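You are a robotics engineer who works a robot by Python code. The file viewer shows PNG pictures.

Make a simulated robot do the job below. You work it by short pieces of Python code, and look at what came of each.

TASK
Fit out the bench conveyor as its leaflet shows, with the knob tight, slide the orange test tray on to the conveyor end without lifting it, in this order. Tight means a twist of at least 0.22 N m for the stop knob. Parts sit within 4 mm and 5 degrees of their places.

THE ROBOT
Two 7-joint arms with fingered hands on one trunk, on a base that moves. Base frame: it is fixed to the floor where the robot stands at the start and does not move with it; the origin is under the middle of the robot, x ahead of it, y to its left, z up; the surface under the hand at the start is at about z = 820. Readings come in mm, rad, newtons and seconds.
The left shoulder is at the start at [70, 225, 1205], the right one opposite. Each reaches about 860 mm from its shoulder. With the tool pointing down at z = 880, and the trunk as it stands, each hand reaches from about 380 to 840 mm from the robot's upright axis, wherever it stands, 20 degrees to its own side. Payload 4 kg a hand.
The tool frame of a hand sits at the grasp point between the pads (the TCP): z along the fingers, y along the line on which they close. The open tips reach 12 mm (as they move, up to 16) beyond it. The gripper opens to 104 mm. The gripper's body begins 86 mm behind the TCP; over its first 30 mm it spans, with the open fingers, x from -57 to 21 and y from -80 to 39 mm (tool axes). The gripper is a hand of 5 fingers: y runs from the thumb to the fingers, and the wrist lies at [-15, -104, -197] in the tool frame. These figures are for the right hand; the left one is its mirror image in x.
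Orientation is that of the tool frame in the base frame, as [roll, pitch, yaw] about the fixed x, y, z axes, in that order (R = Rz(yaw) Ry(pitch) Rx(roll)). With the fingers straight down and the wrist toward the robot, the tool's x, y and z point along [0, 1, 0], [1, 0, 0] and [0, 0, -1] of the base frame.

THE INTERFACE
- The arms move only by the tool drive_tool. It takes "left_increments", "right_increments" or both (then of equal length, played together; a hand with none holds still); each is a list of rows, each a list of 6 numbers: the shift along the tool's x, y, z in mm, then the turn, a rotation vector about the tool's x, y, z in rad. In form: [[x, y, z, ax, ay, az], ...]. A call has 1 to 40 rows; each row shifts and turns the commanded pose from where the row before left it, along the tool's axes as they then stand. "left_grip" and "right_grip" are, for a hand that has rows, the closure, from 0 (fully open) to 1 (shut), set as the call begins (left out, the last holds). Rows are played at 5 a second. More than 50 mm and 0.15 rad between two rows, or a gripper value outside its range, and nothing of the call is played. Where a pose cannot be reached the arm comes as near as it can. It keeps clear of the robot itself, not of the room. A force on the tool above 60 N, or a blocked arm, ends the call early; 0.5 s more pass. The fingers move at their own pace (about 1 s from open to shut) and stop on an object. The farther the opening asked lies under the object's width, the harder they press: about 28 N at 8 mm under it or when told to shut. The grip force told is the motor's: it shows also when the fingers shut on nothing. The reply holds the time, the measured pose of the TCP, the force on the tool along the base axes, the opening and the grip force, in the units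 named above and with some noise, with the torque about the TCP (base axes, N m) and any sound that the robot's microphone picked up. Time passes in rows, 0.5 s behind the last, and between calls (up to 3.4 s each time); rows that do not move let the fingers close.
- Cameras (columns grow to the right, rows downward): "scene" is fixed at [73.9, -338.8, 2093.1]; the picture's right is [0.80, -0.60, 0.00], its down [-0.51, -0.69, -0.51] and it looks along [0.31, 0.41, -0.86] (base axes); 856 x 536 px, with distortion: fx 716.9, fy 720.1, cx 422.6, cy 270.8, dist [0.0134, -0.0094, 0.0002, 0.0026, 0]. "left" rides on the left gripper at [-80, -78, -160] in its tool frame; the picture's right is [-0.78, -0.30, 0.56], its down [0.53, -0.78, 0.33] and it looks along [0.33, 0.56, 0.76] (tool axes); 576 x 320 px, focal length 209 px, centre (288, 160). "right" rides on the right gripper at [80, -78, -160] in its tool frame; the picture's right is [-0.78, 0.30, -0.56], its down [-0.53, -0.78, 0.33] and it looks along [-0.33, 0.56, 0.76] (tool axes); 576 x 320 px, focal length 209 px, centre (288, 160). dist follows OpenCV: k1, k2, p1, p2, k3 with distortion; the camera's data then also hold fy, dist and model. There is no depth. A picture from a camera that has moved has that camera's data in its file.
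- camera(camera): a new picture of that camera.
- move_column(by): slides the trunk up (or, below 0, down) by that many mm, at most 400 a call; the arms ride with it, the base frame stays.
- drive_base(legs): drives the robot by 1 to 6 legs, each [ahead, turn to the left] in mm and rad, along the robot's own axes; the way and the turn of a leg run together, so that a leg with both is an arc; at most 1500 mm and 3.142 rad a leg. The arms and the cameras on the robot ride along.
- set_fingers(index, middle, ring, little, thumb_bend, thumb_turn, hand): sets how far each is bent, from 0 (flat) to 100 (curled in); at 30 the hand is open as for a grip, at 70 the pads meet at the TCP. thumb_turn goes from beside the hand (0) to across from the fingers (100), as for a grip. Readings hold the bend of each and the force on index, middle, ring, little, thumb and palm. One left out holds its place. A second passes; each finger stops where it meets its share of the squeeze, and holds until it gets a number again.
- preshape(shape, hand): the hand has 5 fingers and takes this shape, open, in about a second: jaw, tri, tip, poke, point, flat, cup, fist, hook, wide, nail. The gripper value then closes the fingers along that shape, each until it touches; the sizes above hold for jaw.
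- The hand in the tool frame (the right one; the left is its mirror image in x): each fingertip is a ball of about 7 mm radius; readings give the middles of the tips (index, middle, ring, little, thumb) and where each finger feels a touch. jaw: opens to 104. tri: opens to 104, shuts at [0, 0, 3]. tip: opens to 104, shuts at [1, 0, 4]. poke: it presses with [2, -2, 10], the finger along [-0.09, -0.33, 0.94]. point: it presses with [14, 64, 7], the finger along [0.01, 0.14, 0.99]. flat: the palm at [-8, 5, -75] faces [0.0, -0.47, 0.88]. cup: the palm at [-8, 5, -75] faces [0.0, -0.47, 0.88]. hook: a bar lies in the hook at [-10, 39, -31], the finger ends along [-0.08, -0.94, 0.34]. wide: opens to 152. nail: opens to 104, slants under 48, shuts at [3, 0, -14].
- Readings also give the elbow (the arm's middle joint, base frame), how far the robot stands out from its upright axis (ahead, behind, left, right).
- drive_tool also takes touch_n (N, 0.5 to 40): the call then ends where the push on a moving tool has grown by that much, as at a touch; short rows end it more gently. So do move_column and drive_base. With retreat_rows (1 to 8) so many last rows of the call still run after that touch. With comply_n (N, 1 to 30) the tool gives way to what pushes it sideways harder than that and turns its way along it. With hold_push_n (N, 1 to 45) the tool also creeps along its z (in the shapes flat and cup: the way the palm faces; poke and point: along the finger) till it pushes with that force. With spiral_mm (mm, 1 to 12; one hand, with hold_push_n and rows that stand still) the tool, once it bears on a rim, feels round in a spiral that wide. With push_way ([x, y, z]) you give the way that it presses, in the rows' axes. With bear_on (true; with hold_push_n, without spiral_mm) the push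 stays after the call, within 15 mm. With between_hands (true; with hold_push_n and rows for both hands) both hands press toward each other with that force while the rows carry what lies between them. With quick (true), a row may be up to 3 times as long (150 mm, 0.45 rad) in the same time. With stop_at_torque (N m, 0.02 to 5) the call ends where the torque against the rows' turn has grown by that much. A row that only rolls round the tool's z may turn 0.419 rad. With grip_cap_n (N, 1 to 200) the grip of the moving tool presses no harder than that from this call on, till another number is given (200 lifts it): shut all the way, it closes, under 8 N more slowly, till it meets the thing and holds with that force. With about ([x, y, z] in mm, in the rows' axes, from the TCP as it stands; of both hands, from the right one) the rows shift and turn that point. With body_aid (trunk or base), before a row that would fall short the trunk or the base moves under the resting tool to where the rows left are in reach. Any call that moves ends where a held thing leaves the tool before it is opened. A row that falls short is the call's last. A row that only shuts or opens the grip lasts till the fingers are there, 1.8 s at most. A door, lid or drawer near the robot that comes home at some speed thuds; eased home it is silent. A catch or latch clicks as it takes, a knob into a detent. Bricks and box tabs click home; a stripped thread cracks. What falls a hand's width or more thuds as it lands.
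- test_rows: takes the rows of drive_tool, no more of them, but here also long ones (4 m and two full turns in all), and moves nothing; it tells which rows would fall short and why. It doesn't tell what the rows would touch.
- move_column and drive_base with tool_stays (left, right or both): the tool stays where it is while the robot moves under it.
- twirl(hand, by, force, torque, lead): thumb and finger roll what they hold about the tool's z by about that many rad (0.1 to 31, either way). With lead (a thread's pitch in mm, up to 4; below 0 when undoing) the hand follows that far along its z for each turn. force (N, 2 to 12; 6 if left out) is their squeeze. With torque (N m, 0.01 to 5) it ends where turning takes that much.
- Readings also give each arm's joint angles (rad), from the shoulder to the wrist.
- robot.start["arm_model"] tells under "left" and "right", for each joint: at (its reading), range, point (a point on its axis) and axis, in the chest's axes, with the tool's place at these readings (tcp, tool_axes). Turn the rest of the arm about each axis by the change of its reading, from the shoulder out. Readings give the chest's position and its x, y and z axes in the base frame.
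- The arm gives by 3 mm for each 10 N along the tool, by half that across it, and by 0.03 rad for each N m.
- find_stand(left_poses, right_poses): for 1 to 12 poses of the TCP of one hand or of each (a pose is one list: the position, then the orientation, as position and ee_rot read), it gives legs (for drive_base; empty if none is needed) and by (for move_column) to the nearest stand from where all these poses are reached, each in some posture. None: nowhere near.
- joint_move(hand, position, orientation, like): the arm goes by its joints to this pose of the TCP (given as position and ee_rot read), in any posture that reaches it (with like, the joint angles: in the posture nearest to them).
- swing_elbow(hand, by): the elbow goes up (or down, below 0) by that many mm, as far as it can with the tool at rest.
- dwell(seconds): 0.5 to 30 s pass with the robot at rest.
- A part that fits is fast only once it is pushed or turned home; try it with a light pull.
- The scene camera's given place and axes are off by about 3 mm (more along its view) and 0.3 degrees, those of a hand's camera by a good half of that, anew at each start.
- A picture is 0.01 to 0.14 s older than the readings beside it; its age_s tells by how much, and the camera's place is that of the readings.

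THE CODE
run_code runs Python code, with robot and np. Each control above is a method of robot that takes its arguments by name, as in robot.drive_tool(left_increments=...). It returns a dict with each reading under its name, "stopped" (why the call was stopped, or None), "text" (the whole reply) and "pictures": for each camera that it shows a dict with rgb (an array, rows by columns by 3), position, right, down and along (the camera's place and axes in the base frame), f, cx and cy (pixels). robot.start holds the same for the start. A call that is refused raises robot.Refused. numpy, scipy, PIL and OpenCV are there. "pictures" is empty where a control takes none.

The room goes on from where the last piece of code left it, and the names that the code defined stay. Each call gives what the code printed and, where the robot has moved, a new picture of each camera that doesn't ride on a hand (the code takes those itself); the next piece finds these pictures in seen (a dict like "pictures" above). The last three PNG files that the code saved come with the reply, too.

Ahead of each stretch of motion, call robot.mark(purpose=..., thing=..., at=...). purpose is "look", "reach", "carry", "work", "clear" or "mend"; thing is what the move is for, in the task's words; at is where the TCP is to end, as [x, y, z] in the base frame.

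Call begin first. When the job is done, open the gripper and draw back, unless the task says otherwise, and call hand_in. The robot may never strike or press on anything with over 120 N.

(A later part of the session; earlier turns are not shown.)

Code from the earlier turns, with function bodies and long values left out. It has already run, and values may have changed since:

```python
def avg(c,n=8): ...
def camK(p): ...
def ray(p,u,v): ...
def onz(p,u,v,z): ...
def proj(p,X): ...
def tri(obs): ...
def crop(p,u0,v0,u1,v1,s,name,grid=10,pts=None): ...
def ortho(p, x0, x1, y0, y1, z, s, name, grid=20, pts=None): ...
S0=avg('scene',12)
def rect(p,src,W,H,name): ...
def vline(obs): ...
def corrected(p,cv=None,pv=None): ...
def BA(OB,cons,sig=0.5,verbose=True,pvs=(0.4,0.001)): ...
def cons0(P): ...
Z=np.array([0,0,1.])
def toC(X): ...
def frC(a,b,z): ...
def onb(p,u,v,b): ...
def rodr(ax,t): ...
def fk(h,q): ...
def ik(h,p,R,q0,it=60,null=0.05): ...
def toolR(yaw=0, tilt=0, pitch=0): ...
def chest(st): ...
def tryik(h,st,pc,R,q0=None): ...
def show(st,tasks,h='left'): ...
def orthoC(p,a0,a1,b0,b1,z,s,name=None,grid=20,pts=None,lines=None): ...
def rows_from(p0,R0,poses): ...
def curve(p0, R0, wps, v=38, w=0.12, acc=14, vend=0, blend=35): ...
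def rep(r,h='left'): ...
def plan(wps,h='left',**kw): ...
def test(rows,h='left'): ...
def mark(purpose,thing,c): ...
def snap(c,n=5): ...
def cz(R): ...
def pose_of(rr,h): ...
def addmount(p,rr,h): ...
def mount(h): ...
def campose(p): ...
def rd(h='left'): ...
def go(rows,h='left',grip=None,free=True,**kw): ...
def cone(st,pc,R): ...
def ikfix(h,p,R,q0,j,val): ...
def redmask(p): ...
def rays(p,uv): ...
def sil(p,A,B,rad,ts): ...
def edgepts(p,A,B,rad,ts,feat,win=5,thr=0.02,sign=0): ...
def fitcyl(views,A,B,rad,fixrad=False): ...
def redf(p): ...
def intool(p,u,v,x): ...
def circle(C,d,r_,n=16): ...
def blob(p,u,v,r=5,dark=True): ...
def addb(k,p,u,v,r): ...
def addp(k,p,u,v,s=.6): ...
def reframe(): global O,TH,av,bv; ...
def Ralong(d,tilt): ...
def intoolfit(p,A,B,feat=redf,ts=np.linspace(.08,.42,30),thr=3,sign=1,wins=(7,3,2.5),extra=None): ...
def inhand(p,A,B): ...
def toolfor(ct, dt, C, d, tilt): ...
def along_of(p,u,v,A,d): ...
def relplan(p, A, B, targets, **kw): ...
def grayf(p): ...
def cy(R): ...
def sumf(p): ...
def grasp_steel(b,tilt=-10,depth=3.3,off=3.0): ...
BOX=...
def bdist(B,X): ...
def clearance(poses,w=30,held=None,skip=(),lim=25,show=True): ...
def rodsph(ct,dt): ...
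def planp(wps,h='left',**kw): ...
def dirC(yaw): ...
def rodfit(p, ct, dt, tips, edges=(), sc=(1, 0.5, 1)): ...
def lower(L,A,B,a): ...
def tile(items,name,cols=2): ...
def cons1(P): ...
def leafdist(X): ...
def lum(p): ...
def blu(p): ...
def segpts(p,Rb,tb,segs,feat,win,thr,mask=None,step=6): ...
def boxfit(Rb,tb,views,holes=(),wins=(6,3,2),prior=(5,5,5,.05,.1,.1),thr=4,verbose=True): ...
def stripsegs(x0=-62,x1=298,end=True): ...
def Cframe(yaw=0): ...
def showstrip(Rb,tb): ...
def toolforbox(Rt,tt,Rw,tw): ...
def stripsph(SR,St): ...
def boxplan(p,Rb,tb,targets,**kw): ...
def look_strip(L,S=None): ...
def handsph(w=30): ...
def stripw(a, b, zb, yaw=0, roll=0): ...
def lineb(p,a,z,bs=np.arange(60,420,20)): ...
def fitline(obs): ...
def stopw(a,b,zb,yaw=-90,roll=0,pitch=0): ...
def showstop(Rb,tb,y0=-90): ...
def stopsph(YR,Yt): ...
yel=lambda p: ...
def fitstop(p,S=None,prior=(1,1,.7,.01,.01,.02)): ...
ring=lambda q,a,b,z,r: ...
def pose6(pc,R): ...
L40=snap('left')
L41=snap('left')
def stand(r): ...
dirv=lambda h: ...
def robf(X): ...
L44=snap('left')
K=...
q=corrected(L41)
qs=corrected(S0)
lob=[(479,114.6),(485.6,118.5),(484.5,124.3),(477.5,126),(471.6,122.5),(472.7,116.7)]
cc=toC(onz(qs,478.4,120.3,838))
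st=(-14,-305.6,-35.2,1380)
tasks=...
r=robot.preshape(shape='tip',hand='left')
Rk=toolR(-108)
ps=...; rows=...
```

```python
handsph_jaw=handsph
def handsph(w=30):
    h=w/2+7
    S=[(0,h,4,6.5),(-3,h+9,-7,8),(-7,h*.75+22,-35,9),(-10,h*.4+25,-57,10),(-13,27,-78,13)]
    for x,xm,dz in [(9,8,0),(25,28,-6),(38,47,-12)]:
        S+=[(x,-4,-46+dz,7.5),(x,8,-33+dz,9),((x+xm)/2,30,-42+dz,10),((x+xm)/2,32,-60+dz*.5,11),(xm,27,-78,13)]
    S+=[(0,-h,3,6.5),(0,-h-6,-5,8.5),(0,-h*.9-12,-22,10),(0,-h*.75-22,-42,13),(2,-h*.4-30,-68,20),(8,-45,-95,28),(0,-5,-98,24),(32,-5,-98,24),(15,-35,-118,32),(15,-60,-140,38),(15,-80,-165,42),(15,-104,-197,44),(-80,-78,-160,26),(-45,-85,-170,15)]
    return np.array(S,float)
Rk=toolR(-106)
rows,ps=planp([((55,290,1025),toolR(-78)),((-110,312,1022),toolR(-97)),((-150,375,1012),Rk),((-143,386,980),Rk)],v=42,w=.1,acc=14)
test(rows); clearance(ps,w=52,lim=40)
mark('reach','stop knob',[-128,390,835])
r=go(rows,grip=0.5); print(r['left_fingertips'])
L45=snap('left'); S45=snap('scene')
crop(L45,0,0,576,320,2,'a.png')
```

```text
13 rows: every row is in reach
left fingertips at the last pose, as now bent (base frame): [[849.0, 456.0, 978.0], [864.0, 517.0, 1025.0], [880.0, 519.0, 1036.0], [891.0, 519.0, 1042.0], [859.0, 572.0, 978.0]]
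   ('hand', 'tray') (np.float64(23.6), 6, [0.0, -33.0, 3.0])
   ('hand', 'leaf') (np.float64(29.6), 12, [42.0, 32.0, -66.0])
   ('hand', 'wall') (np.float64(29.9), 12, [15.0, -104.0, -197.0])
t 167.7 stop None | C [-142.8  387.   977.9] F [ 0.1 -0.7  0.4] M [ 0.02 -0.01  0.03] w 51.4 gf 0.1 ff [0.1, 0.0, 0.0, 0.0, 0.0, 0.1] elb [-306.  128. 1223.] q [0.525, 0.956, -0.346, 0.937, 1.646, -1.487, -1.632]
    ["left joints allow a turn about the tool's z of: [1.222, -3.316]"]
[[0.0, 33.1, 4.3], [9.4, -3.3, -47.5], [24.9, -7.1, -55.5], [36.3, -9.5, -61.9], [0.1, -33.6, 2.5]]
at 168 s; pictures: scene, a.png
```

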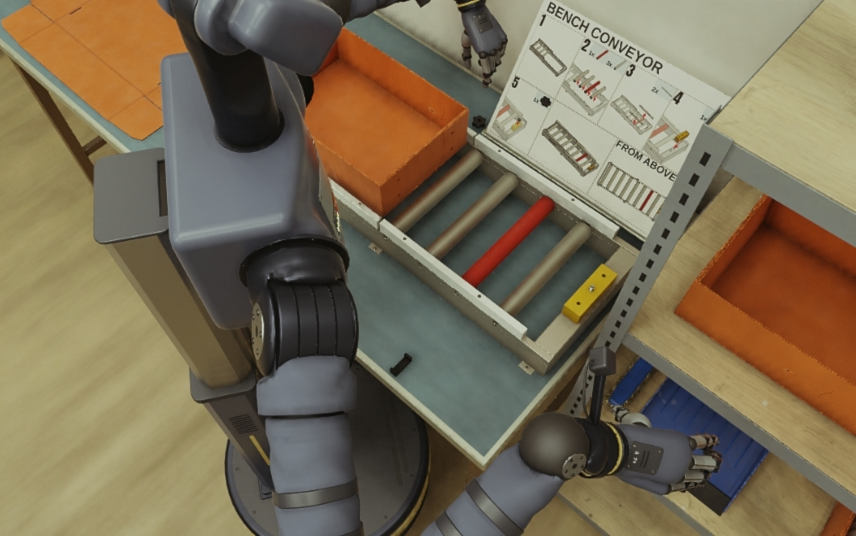

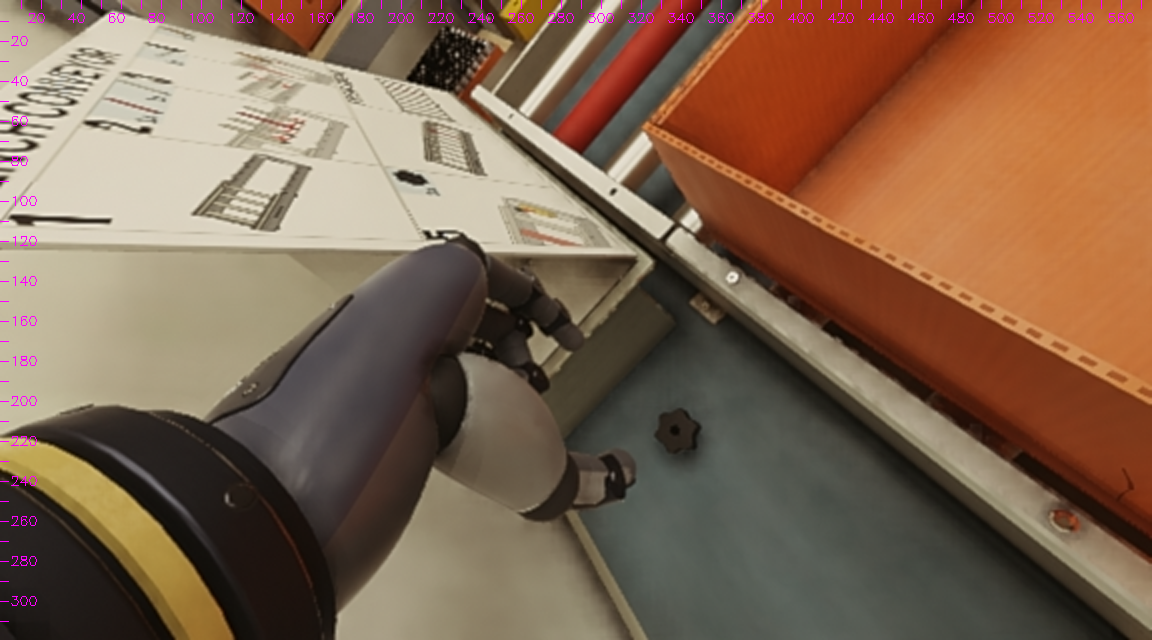

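```python
def crop2(p,u0,v0,u1,v1,s,name,gain=2.5,pts=None):
    q=dict(p); q['rgb']=np.clip(255*(np.asarray(p['rgb'],float)/255*gain)**.8,0,255).astype(np.uint8); crop(q,u0,v0,u1,v1,s,name,pts=pts)
crop2(L45,318,195,360,237,22,'a.png')
crop2(S45,462,104,496,138,26,'b.png')
q=corrected(L45); qs=corrected(S45)
hb=blob(L45,337.3,215.3,3,True)[:2]; sb=blob(S45,478.6,119.6,1.8,True)[:2]; print(hb,sb)
X,e=tri([(q,*hb),(qs,*sb)]); print(toC(X).round(1),e)
print('table back edge',[toC(onz(q,u,v,821)).round() for u,v in [(283,256),(316,319),(290,254),(323,319)]])
print('stand foot',[toC(onz(q,u,v,821)).round() for u,v in [(338,160),(284,217)]],'ledge',[toC(onz(q,u,v,908)).round() for u,v in [(327,131),(275,187)]])
print('tray rim',[toC(onz(q,u,v,1001)).round() for u,v in [(321,63),(450,136),(576,204)]])
crop(L45,230,100,400,300,5,'c.png')
```

```text
(np.float64(336.96), np.float64(214.65)) (np.float64(478.69), np.float64(119.69))
[-130.8  394.1  836.8] [array([-0.2,  0. ]), array([-0.1,  0.1])]
table back edge [array([-112.,  513.,  821.]), array([-209.,  515.,  821.]), array([-118.,  500.,  821.]), array([-214.,  505.,  821.])]
stand foot [array([-60., 335., 821.]), array([-62., 474., 821.])] ledge [array([-66., 316., 908.]), array([-67., 422., 908.])]
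tray rim [array([ -77.,  279., 1001.]), array([-202.,  282., 1001.]), array([-254.,  282., 1001.])]
at 168 s; pictures: a.png, b.png, c.png
```

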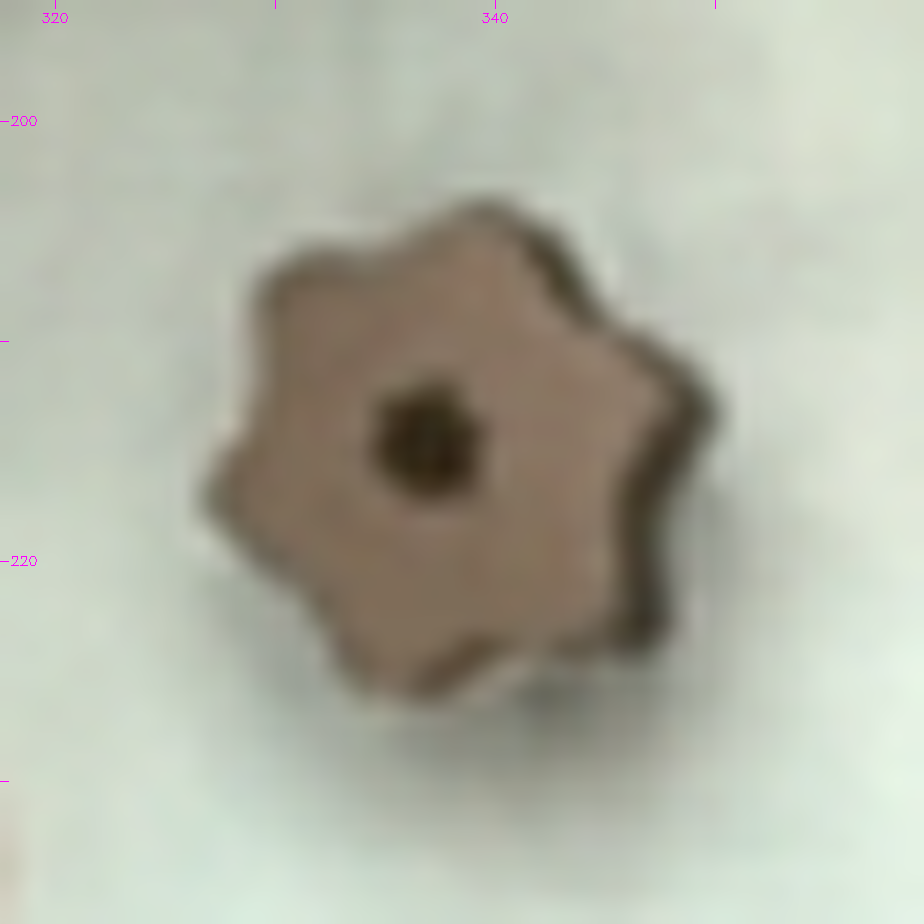

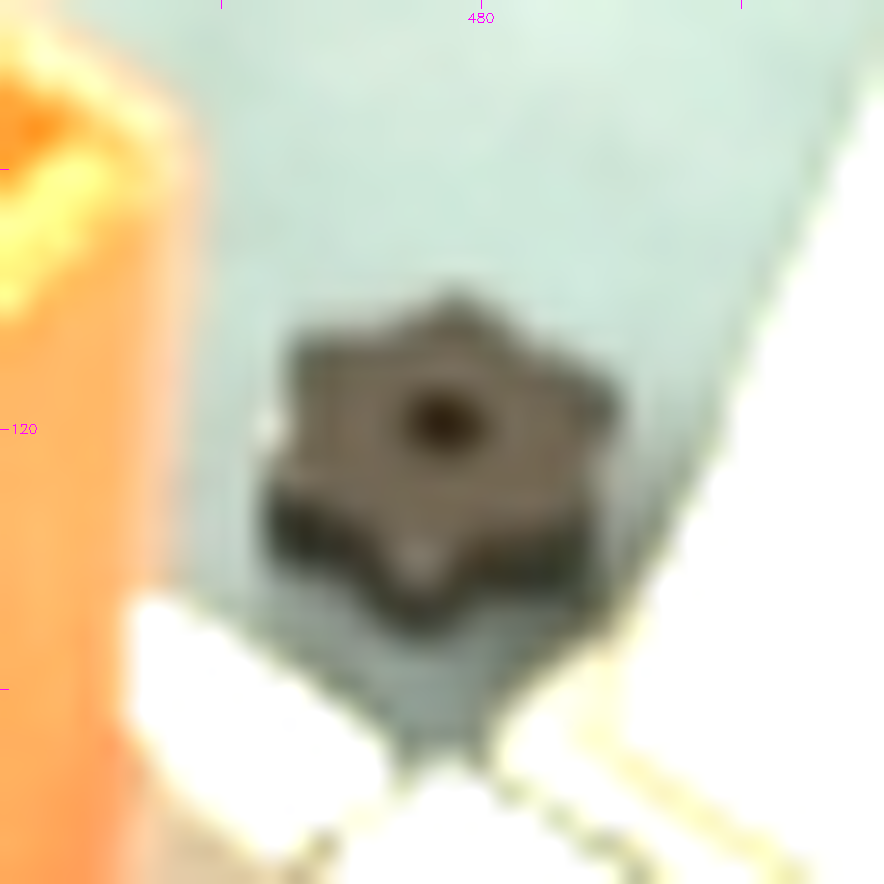

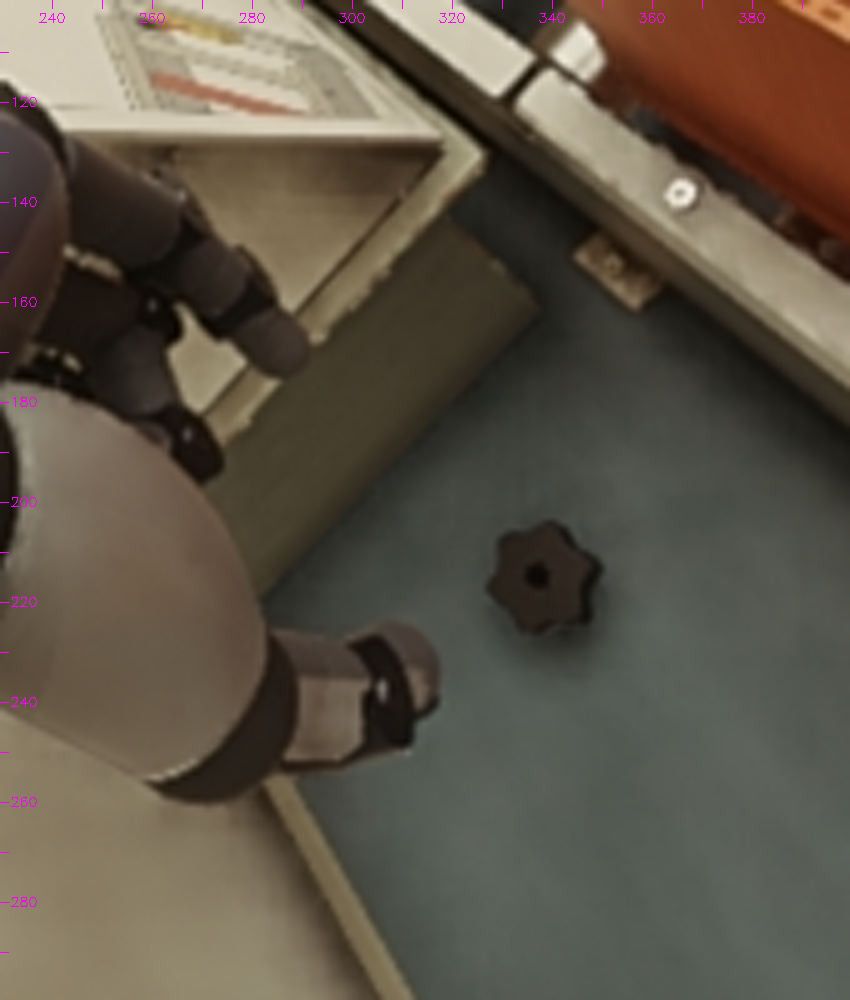

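```python
BOX['wall']=(-1500,1500,514,600,0,2000); BOX['lstand']=(-61,365,335,500,820,905); BOX['ledge']=(-67,371,313,480,900,912)
p0,R0=rd('left')
clearance([(p0-[0,0,k],R0) for k in (0,25,50,75,100)],w=52,lim=40)
r=robot.move_column(by=-100); rep(r,'left'); print(stand(r))
L46=snap('left'); S46=snap('scene')
crop(L46,0,0,576,320,2,'a.png')
crop2(L46,290,170,360,230,14,'b.png')
```

```text
('hand', 'wall') (np.float64(39.2), 0, [15.0, -104.0, -197.0])
   ('hand', 'leaf') (np.float64(29.1), 0, [42.0, 32.0, -66.0])
   ('hand', 'ledge') (np.float64(23.3), 4, [-7.0, 47.0, -35.0])
   ('hand', 'lstand') (np.float64(30.1), 4, [-7.0, 47.0, -35.0])
   ('hand', 'tray') (np.float64(38.1), 4, [-80.0, -78.0, -160.0])
t 169.4 stop None | C [-143.9  385.5  879.7] F [ 0.4  0.5 -1. ] M [-0.03  0.01  0.03] w 51.4 gf 0.1 ff [0.0, 0.0, 0.1, 0.0, 0.1, 0.0] elb [-311.  132. 1121.] q [0.524, 0.96, -0.346, 0.942, 1.648, -1.487, -1.628]
(array([ -12.89390264, -302.35121   , 1279.6       ]), np.float64(-35.2126503413766))
at 169 s; pictures: scene, a.png, b.png
```

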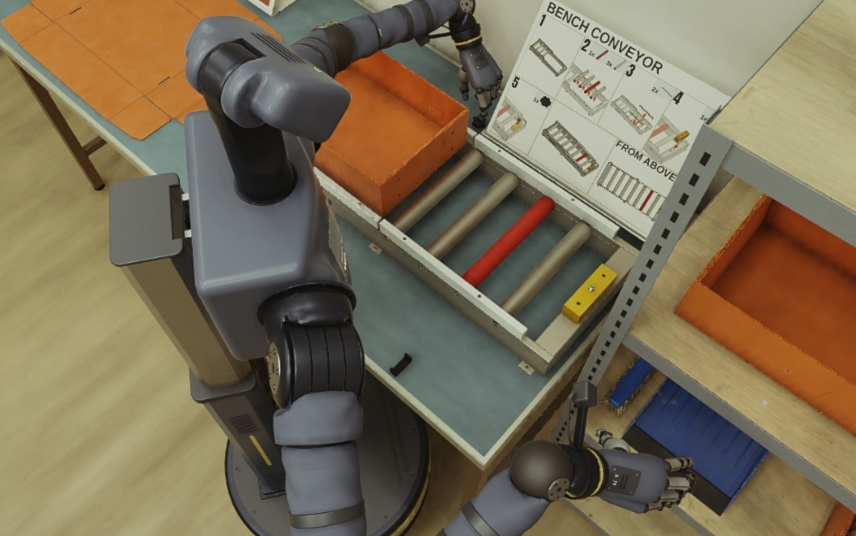

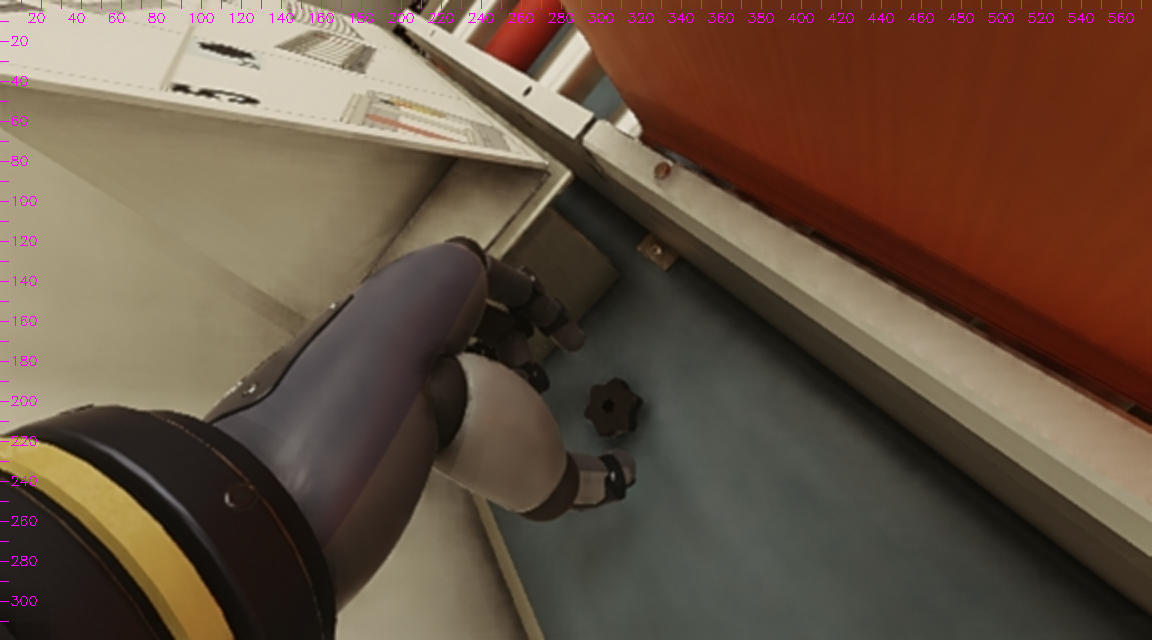

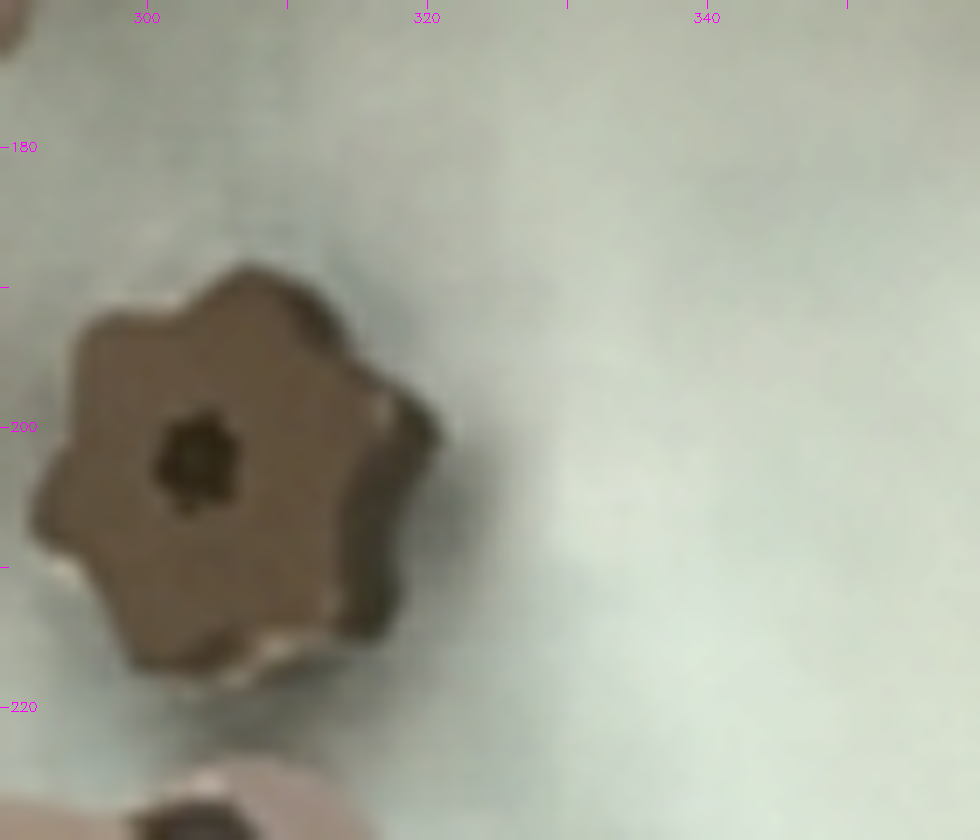

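```python
q6=corrected(L46); hb6=blob(L46,303.6,202.4,4,True)[:2]; print(hb6)
X,e=tri([(q,*hb),(qs,*sb),(q6,*hb6)]); print(toC(X).round(1),e)
X2,e=tri([(q,*hb),(q6,*hb6)]); print(toC(X2).round(1),e)
for z in (835,837,839): print(z,toC(onz(q6,*hb6,z)).round(1))
cc=toC(onz(q6,304.7,202.8,835.5))
for uv in [(307.5,188.7),(317.7,198.3),(313.6,214),(299.5,217),(291.9,206.5),(296.3,192.6)]:
    d=toC(onz(q6,*uv,835.5))-cc; print(np.hypot(*d[:2]).round(1),np.degrees(np.arctan2(d[1],d[0])).round())
print(cc)
print('ledge',[toC(onz(q6,u,v,908)).round() for u,v in [(286,87),(246,127)]])
Rk=toolR(-108)
rows,ps=planp([((-132,393,858),Rk),((-130.8,394,835.5),Rk)],v=14,w=.1,acc=8)
test(rows); clearance(ps,w=48,lim=40)
```

```text
(np.float64(303.71), np.float64(202.57))
[-131.1  394.   836.1] [array([0.2, 0.2]), array([-0.3,  0.2]), array([-0.9, -0.1])]
[-128.2  395.4  829.2] [array([ 0., -0.]), array([-0.,  0.])]
835 [-131.3  393.6  835. ]
837 [-132.4  393.   837. ]
839 [-133.4  392.4  839. ]
16.1 -52.0
16.5 -116.0
16.8 -179.0
16.5 118.0
17.1 61.0
17.0 2.0
[-132.63381808  392.67909392  835.5       ]
ledge [array([-68., 315., 908.]), array([-60., 372., 908.])]
5 rows: every row is in reach
left fingertips at the last pose, as now bent (base frame): [[863.0, 470.0, 831.0], [876.0, 504.0, 882.0], [892.0, 506.0, 890.0], [903.0, 507.0, 897.0], [871.0, 536.0, 832.0]]
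   ('hand', 'tray') (np.float64(35.8), 3, [-80.0, -78.0, -160.0])
   ('hand', 'wall') (np.float64(29.6), 4, [15.0, -104.0, -197.0])
   ('hand', 'lstand') (np.float64(15.2), 4, [42.0, 32.0, -66.0])
   ('hand', 'ledge') (np.float64(9.2), 4, [42.0, 32.0, -66.0])
   ('hand', 'leaf') (np.float64(32.1), 1, [-7.0, 45.0, -35.0])
   ('hand', 'table') (np.float64(4.0), 4, [0.0, 31.0, 4.0])
at 169 s; pictures: scene
```

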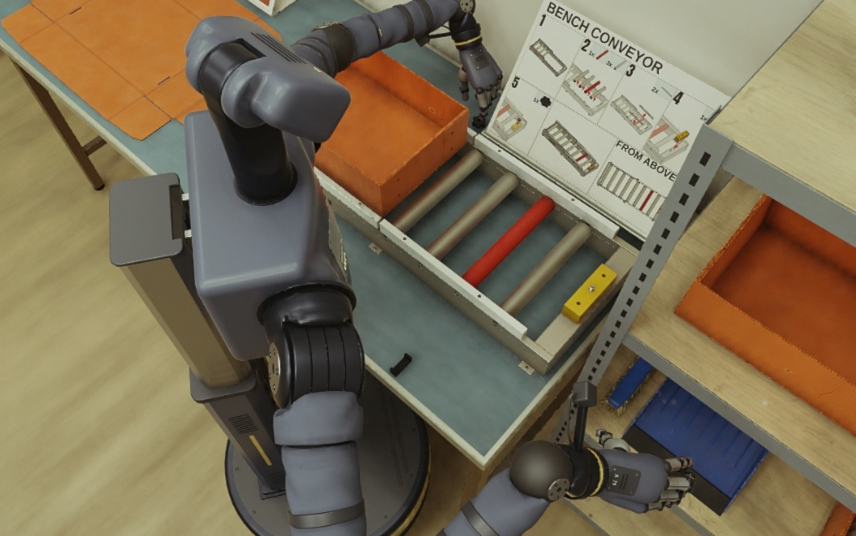

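```python
rows,ps=planp([((-132.5,393,858),Rk),((-131.6,393.5,835.2),Rk)],v=12,w=.1,acc=8)
mark('reach','stop knob',[-131.6,393.5,835.2])
r=go(rows,grip=0.54,touch_n=4); print(r['left_fingertips'])
L47=snap('left'); S47=snap('scene')
t,R=campose(L47); q7=corrected(L47)
tips=[t+R@np.array(r['left_fingertips'][i]) for i in (0,4)]; print([toC(x).round(1) for x in tips])
crop2(L47,255,150,335,240,11,'a.png',pts=[proj(q7,x)[0] for x in tips]+[proj(q7,frC(-131.6,393.5,836))[0]])
crop(S47,430,0,540,150,7,'b.png')
```

```text
t 171.8 stop None | C [-131.   395.1  834.8] F [0.5 0.8 0.1] M [ 0.03 -0.03  0.03] w 46.0 gf 0.1 ff [0.0, 0.1, 0.0, 0.0, 0.0, 0.0] elb [-268.  144. 1109.] q [0.625, 0.845, -0.396, 0.71, 1.58, -1.475, -1.792]
    ["left joints allow a turn about the tool's z of: [0.349, -4.363]"]
[[0.8, 30.7, 4.7], [8.6, -4.2, -47.5], [23.4, -6.3, -54.3], [37.3, -7.8, -61.4], [-0.2, -30.6, 3.3]]
[array([-101.5,  385.8,  829.7]), array([-160.1,  403.8,  830.9])]
at 172 s; pictures: scene, a.png, b.png
```

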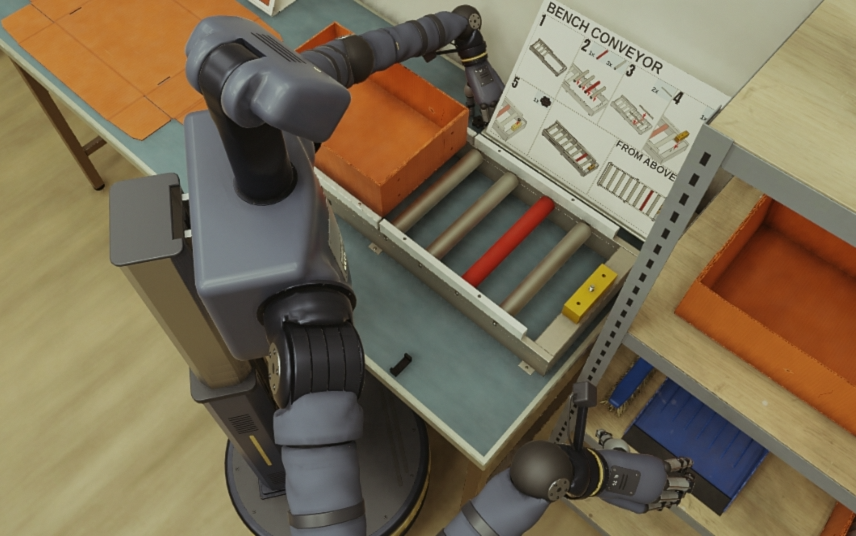

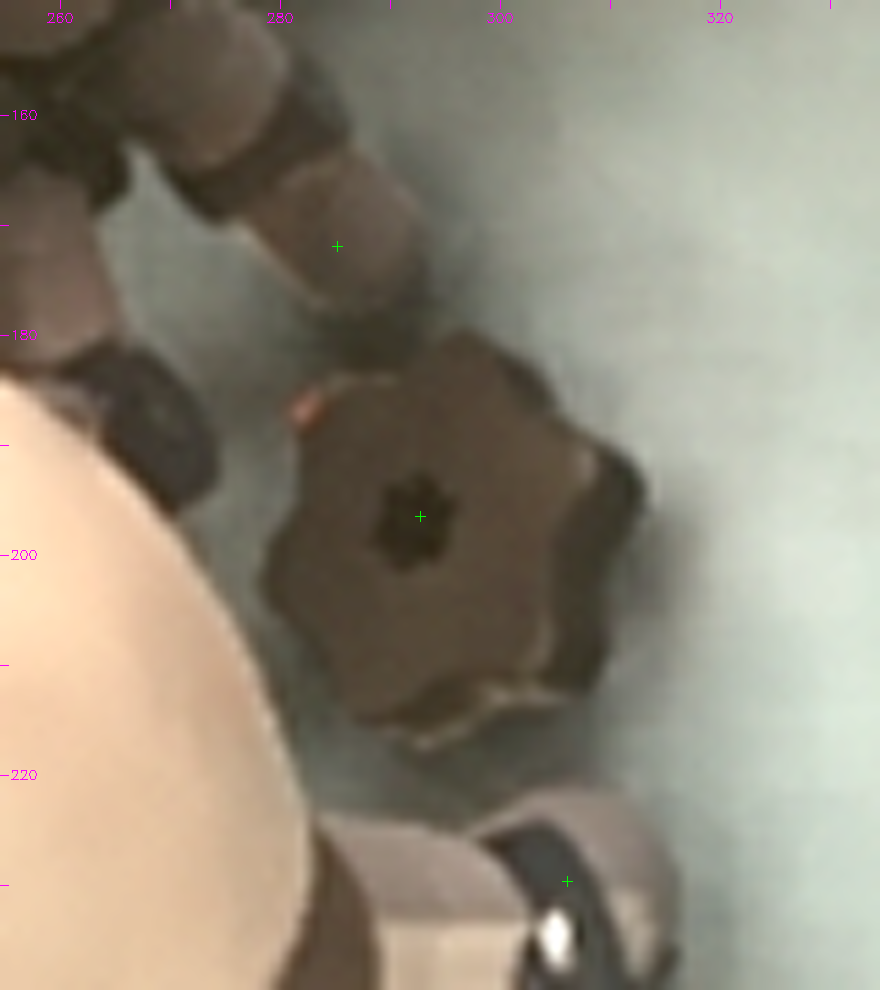

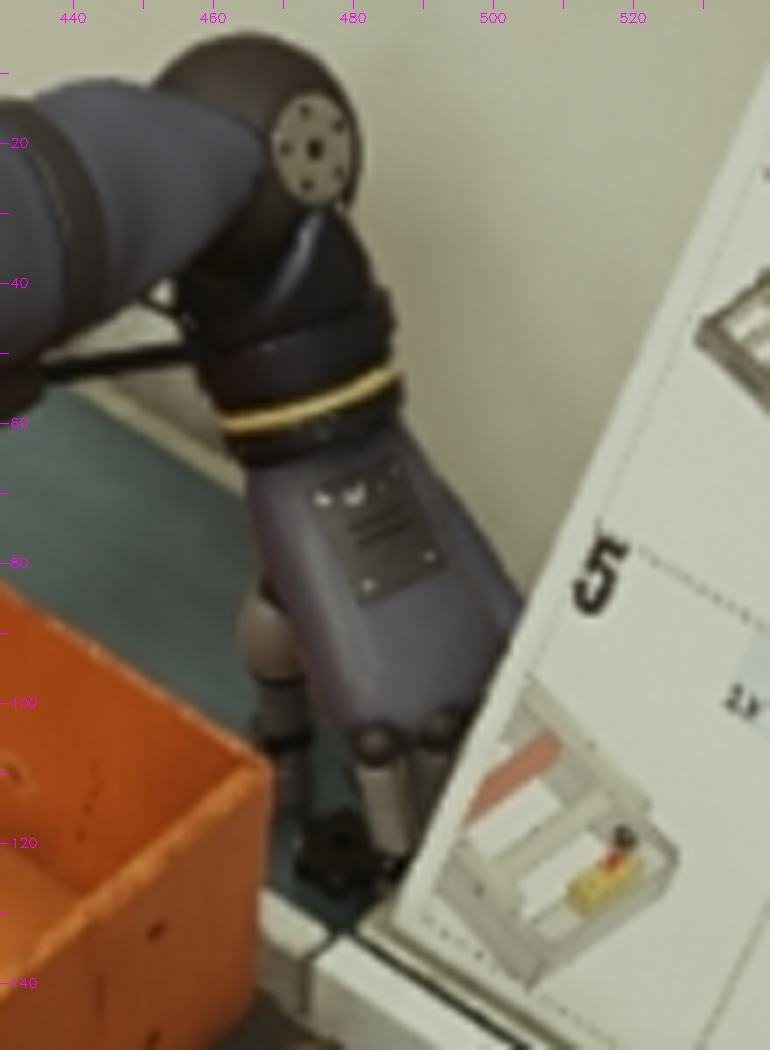

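```python
r=go([[-1.1,-0.3,-0.7,0,0,0],[0]*6,[0]*6,[0]*6,[0]*6],grip=1,grip_cap_n=12,free=False); print(r['left_bend'],r['left_fingertips'],r['left_touch'])
L48=snap('left')
t,R=campose(L48); q8=corrected(L48)
tips=[t+R@np.array(r['left_fingertips'][i]) for i in (0,4)]; print([toC(x).round(1) for x in tips])
crop2(L48,255,150,335,240,11,'a.png',pts=[proj(q8,x)[0] for x in tips]+[proj(q8,frC(-131.6,393.5,836))[0]])
```

```text
t 173.2 stop None | C [-131.4  395.1  834.9] F [ 0.5 -0.2  0.5] M [-0.01  0.    0.  ] w 26.9 gf 12.4 ff [11.6, 0.0, 0.0, 0.0, 11.6, 0.0] elb [-268.  144. 1109.] q [0.625, 0.845, -0.396, 0.712, 1.581, -1.475, -1.792]
    ["left joints allow a turn about the tool's z of: [0.349, -4.363]"]
[60.0, 96.0, 98.0, 99.0, 58.0, 100.0] [[-1.1, 19.2, 4.0], [9.2, -3.0, -50.5], [25.2, -7.1, -60.0], [35.3, -8.7, -65.3], [-0.7, -24.3, 3.1]] [[-1.2, 13.9, 4.1], None, None, None, [-0.5, -19.1, 3.5]]
[array([-113.3,  387.6,  830.4]), array([-154.6,  401.4,  831.2])]
at 173 s; pictures: scene, a.png
```

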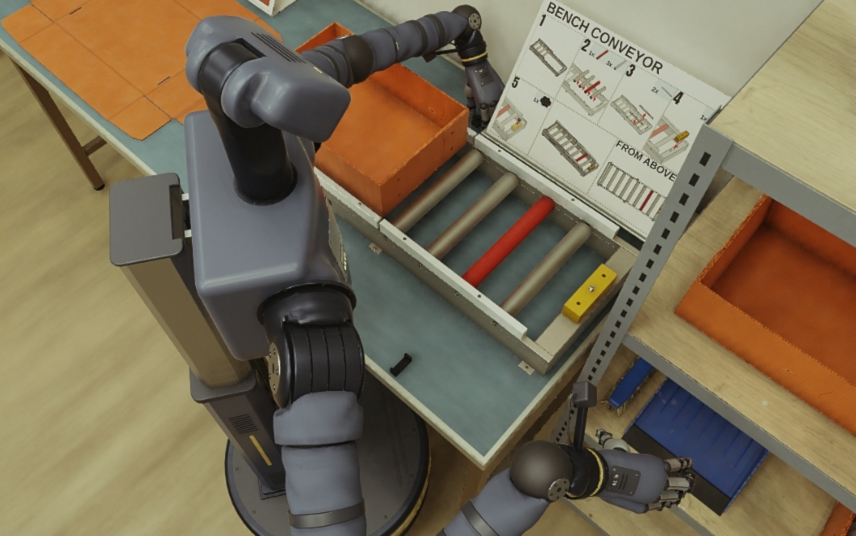

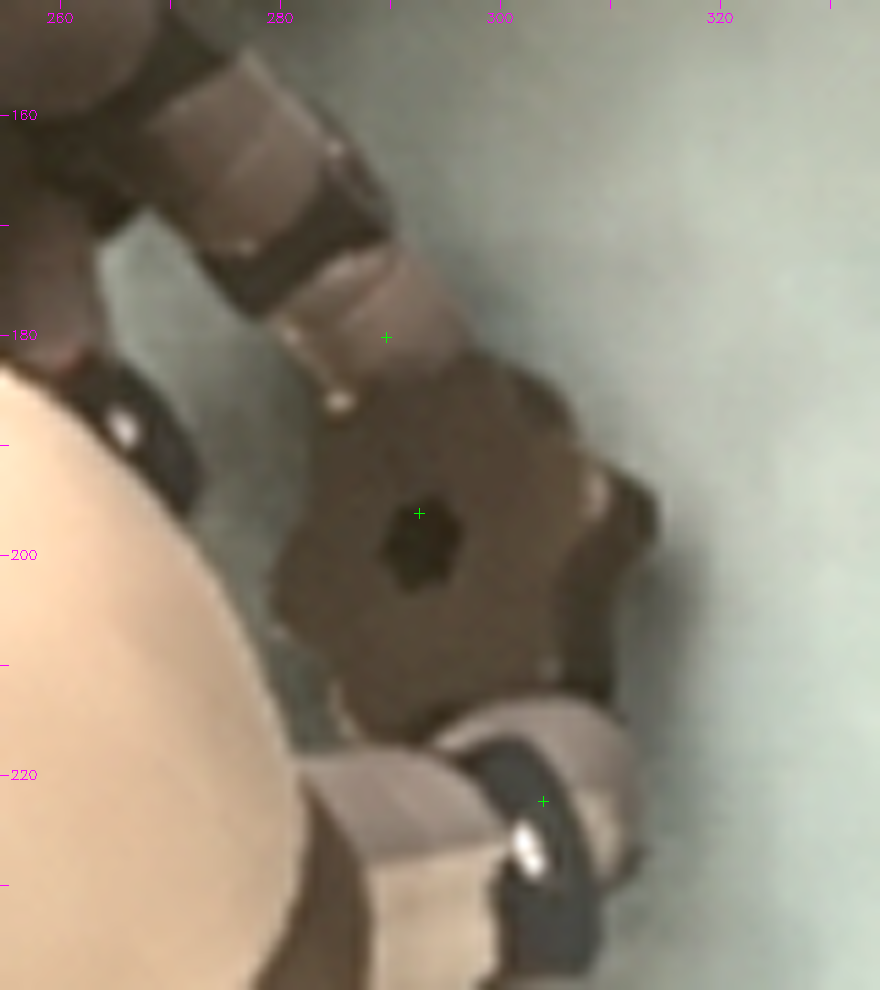

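```python
def knobhole(p,uv): return blob(p,*uv,5,True)[:2]
k8=knobhole(L48,(292.8,198.8)); Xk=onz(q8,*k8,836); Kt=R.T@(Xk-t); Kz=R.T@Z; print(k8,toC(Xk).round(1),Kt.round(1),Kz.round(3))
mark('carry','stop knob',[337.8,148.4,950])
r=robot.move_column(by=100); rep(r,'left'); print(r['left_fingertips'],r['left_touch'])
L49=snap('left')
print(knobhole(L49,(292.8,198.8)))
crop2(L49,255,150,335,240,11,'a.png')
Rs=toolR(-72)
pS=toC(frC(337.8,148.4,987)-Rs@Kt); print(pS)
rows,ps=planp([((-137,378,1030),toolR(-104)),((-70,312,1036),toolR(-95)),((110,262,1018),toolR(-82)),((300,165,997),Rs),(pS,Rs)],v=40,w=.1,acc=13)
print(len(rows)); test(rows); clearance(ps,w=28,held=[(-1,-2.6,6,18)],lim=40)
```

```text
(np.float64(292.94), np.float64(198.83)) [-133.7  394.8  836. ] [-0.6 -2.4 -1.6] [ 0.001  0.004 -1.   ]
t 175.0 stop None | C [-130.6  394.8  934.2] F [0.  0.  0.5] M [-0.04 -0.02 -0.02] w 26.5 gf 12.0 ff [12.1, 0.0, 0.1, 0.0, 12.1, 0.0] elb [-268.  142. 1209.] q [0.625, 0.848, -0.408, 0.714, 1.592, -1.468, -1.791]
[[-0.3, 18.0, 3.8], [9.2, -1.3, -59.3], [24.2, -4.0, -66.4], [37.2, -6.8, -70.0], [-0.7, -24.3, 3.1]] [[-0.9, 14.2, 4.0], None, None, None, [0.3, -18.6, 2.8]]
(np.float64(292.59), np.float64(199.18))
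[339.8775347  149.66281747 985.36698074]
19
19 rows: every row is in reach
left fingertips at the last pose, as now bent (base frame): [[724.0, -21.0, 981.0], [722.0, 1.0, 1044.0], [735.0, 11.0, 1051.0], [745.0, 18.0, 1055.0], [704.0, 16.0, 982.0]]
   ('hand', 'wall') (np.float64(31.2), 0, [15.0, -104.0, -197.0])
   ('hand', 'leaf') (np.float64(21.6), 2, [42.0, 32.0, -66.0])
   ('hand', 'tray') (np.float64(35.0), 6, [0.0, -21.0, 3.0])
   ('hand', 'shelf') (np.float64(26.1), 18, [-7.0, 38.0, -35.0])
   ('held', 'tray') (np.float64(30.2), 6, [-1.0, -3.0, 6.0])
   ('held', 'stud') (np.float64(26.4), 18, [-1.0, -3.0, 6.0])
   ('held', 'stop') (np.float64(37.9), 18, [-1.0, -3.0, 6.0])
at 175 s; pictures: scene, a.png
```

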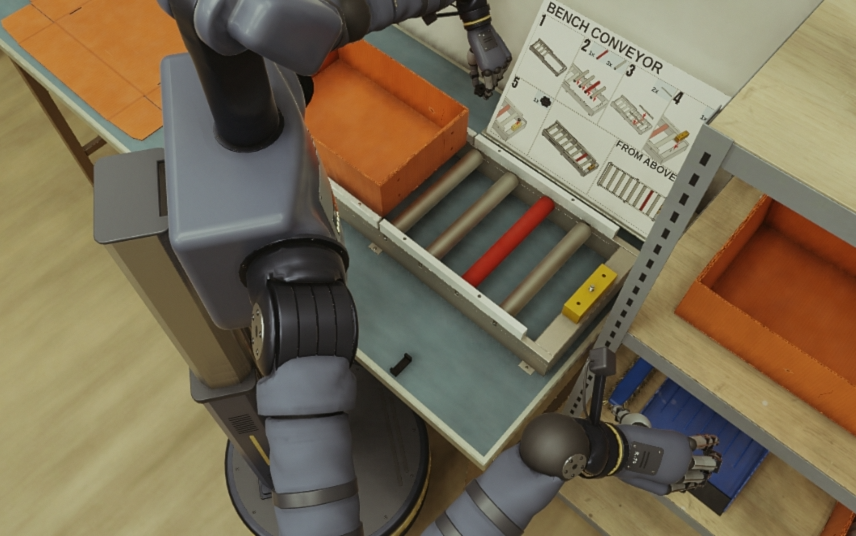

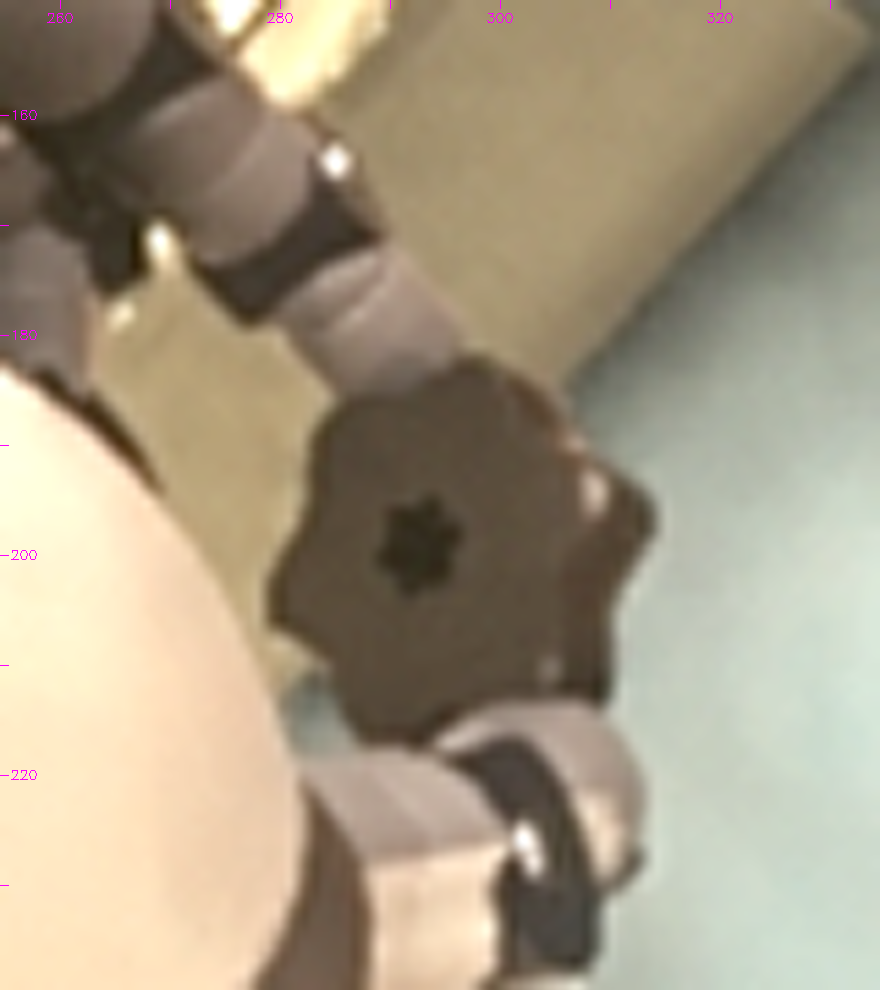

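```python
r=go(rows+[[0]*6]); print(r['left_fingertips'],r['left_touch'])
L50=snap('left'); S50=snap('scene')
print(knobhole(L50,(292.8,198.8)))
q=corrected(L50)
crop(L50,250,150,370,250,9,'a.png',pts=[proj(q,frC(337.8,148.4,z))[0] for z in (923.3,934.8)]+[proj(q,frC(337.7,108.3,923.3))[0]])
crop2(L50,255,150,335,240,11,'b.png')
```

```text
t 179.5 stop None | C [339.2 148.3 984. ] F [ 0.2 -1.1 -0.7] M [-0.01  0.02  0.02] w 25.4 gf 12.2 ff [11.3, 0.0, 0.0, 0.1, 11.2, 0.0] elb [ -65.   73. 1124.] q [0.635, 0.145, -0.805, 1.466, 0.454, -1.173, 0.155]
    ["left joints allow a turn about the tool's z of: [1.571, -1.047]"]
[[-0.3, 18.0, 3.8], [9.2, -1.3, -59.3], [24.2, -4.0, -66.4], [37.1, -5.2, -69.8], [1.1, -24.0, 2.7]] [[0.0, 14.0, 4.0], None, None, None, [0.4, -18.3, 3.3]]
(np.float64(292.17), np.float64(199.77))
at 179 s; pictures: scene, a.png, b.png
```

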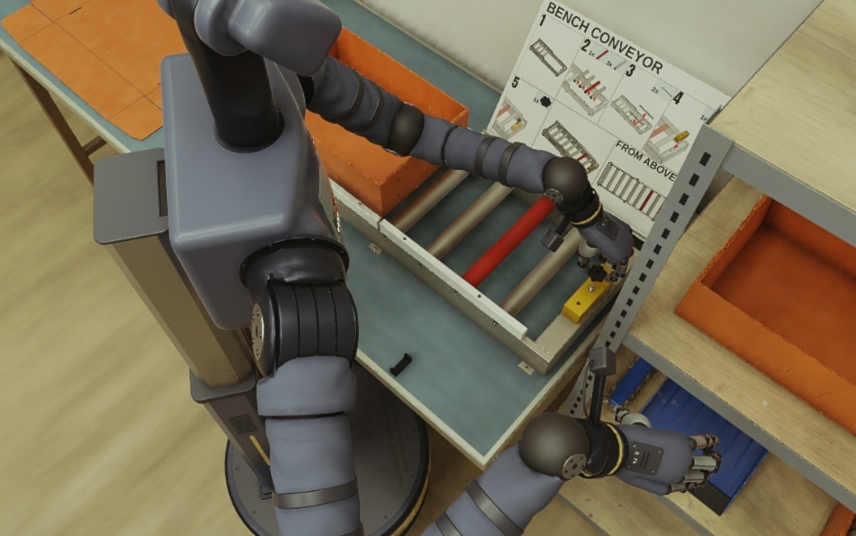

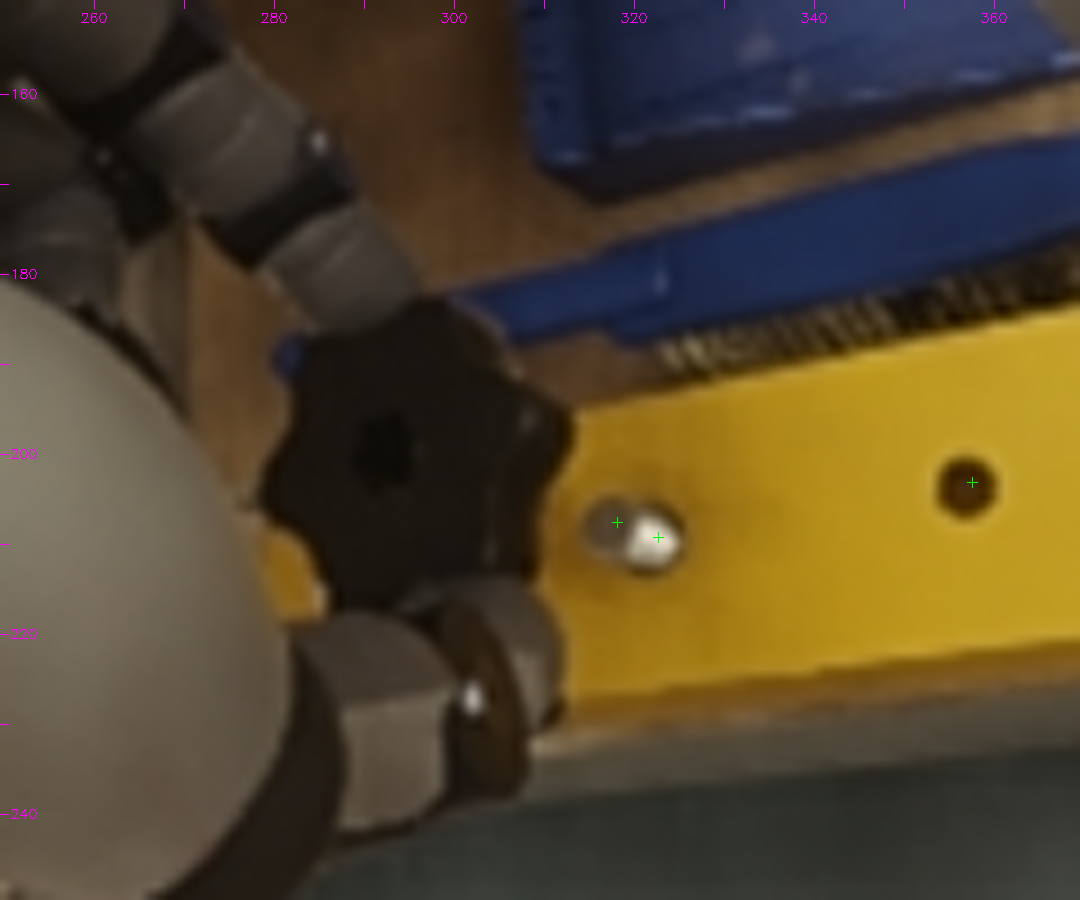

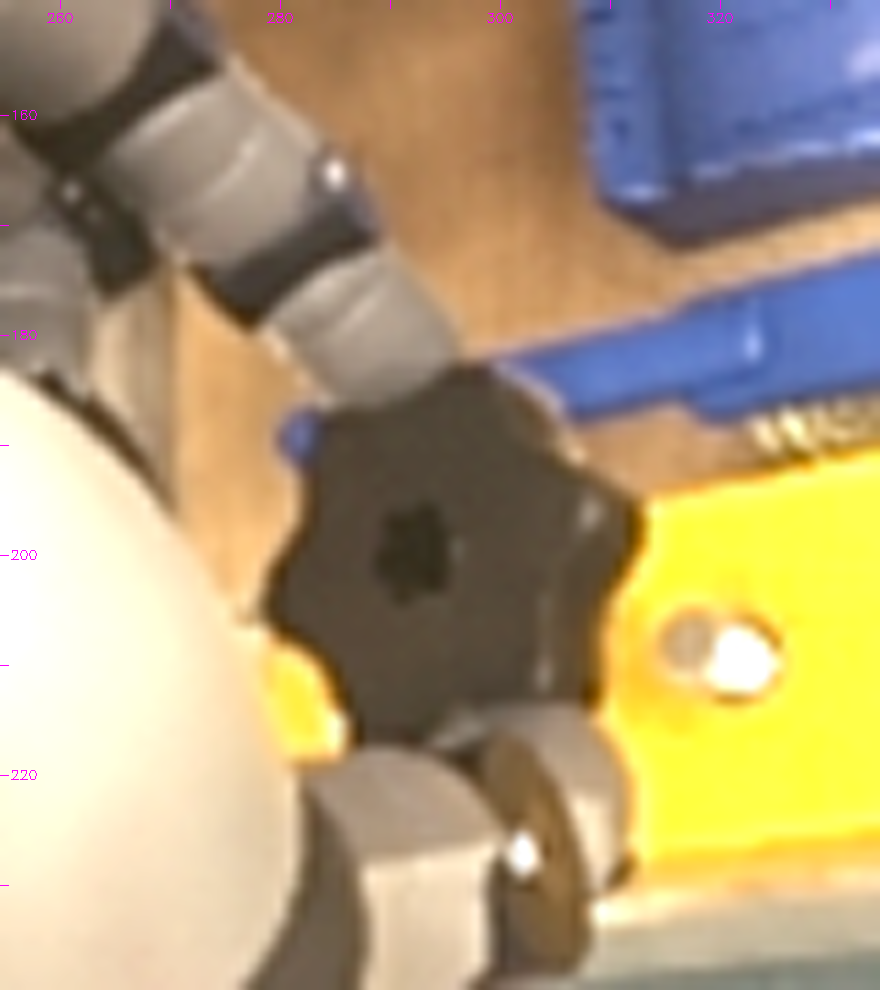

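```python
t,R=campose(L50); q=corrected(L50)
def intool(p,uv,z):
    t,R=campose(p); c,w=ray(corrected(p),*uv); c=R.T@(c-t); w=R.T@w; return c+w*(z-c[2])/w[2]
Kt=intool(L50,knobhole(L50,(292.3,199.7)),-1.6); print(Kt.round(2))
hh=blob(L50,356.9,203.7,4.5,True)[:2]; print(hh,toC(onz(q,*hh,923.3)).round(2))
crop(L50,308,198,333,218,40,'a.png')
ST=toC(onz(q,317.4,207.9,934.8)); print(ST.round(2),toC(t+R@Kt).round(2),cz(R))
qs=corrected(S50); print('scene knob',toC(onz(qs,*blob(S50,597,271,2,True)[:2],985.6)).round(1))
crop2(S50,580,255,615,300,22,'b.png',gain=1.8,pts=[proj(qs,t+R@Kt)[0],proj(qs,frC(*ST))[0]])
```

```text
[ 0.54 -2.72 -1.6 ]
(np.float64(356.83), np.float64(203.74)) [337.23 109.16 923.3 ]
[337.57 149.27 934.8 ] [336.23 148.03 987.63] [ 0.00388187  0.00309226 -0.99998768]
scene knob [336.  148.4 985.6]
at 179 s; pictures: a.png, b.png
```

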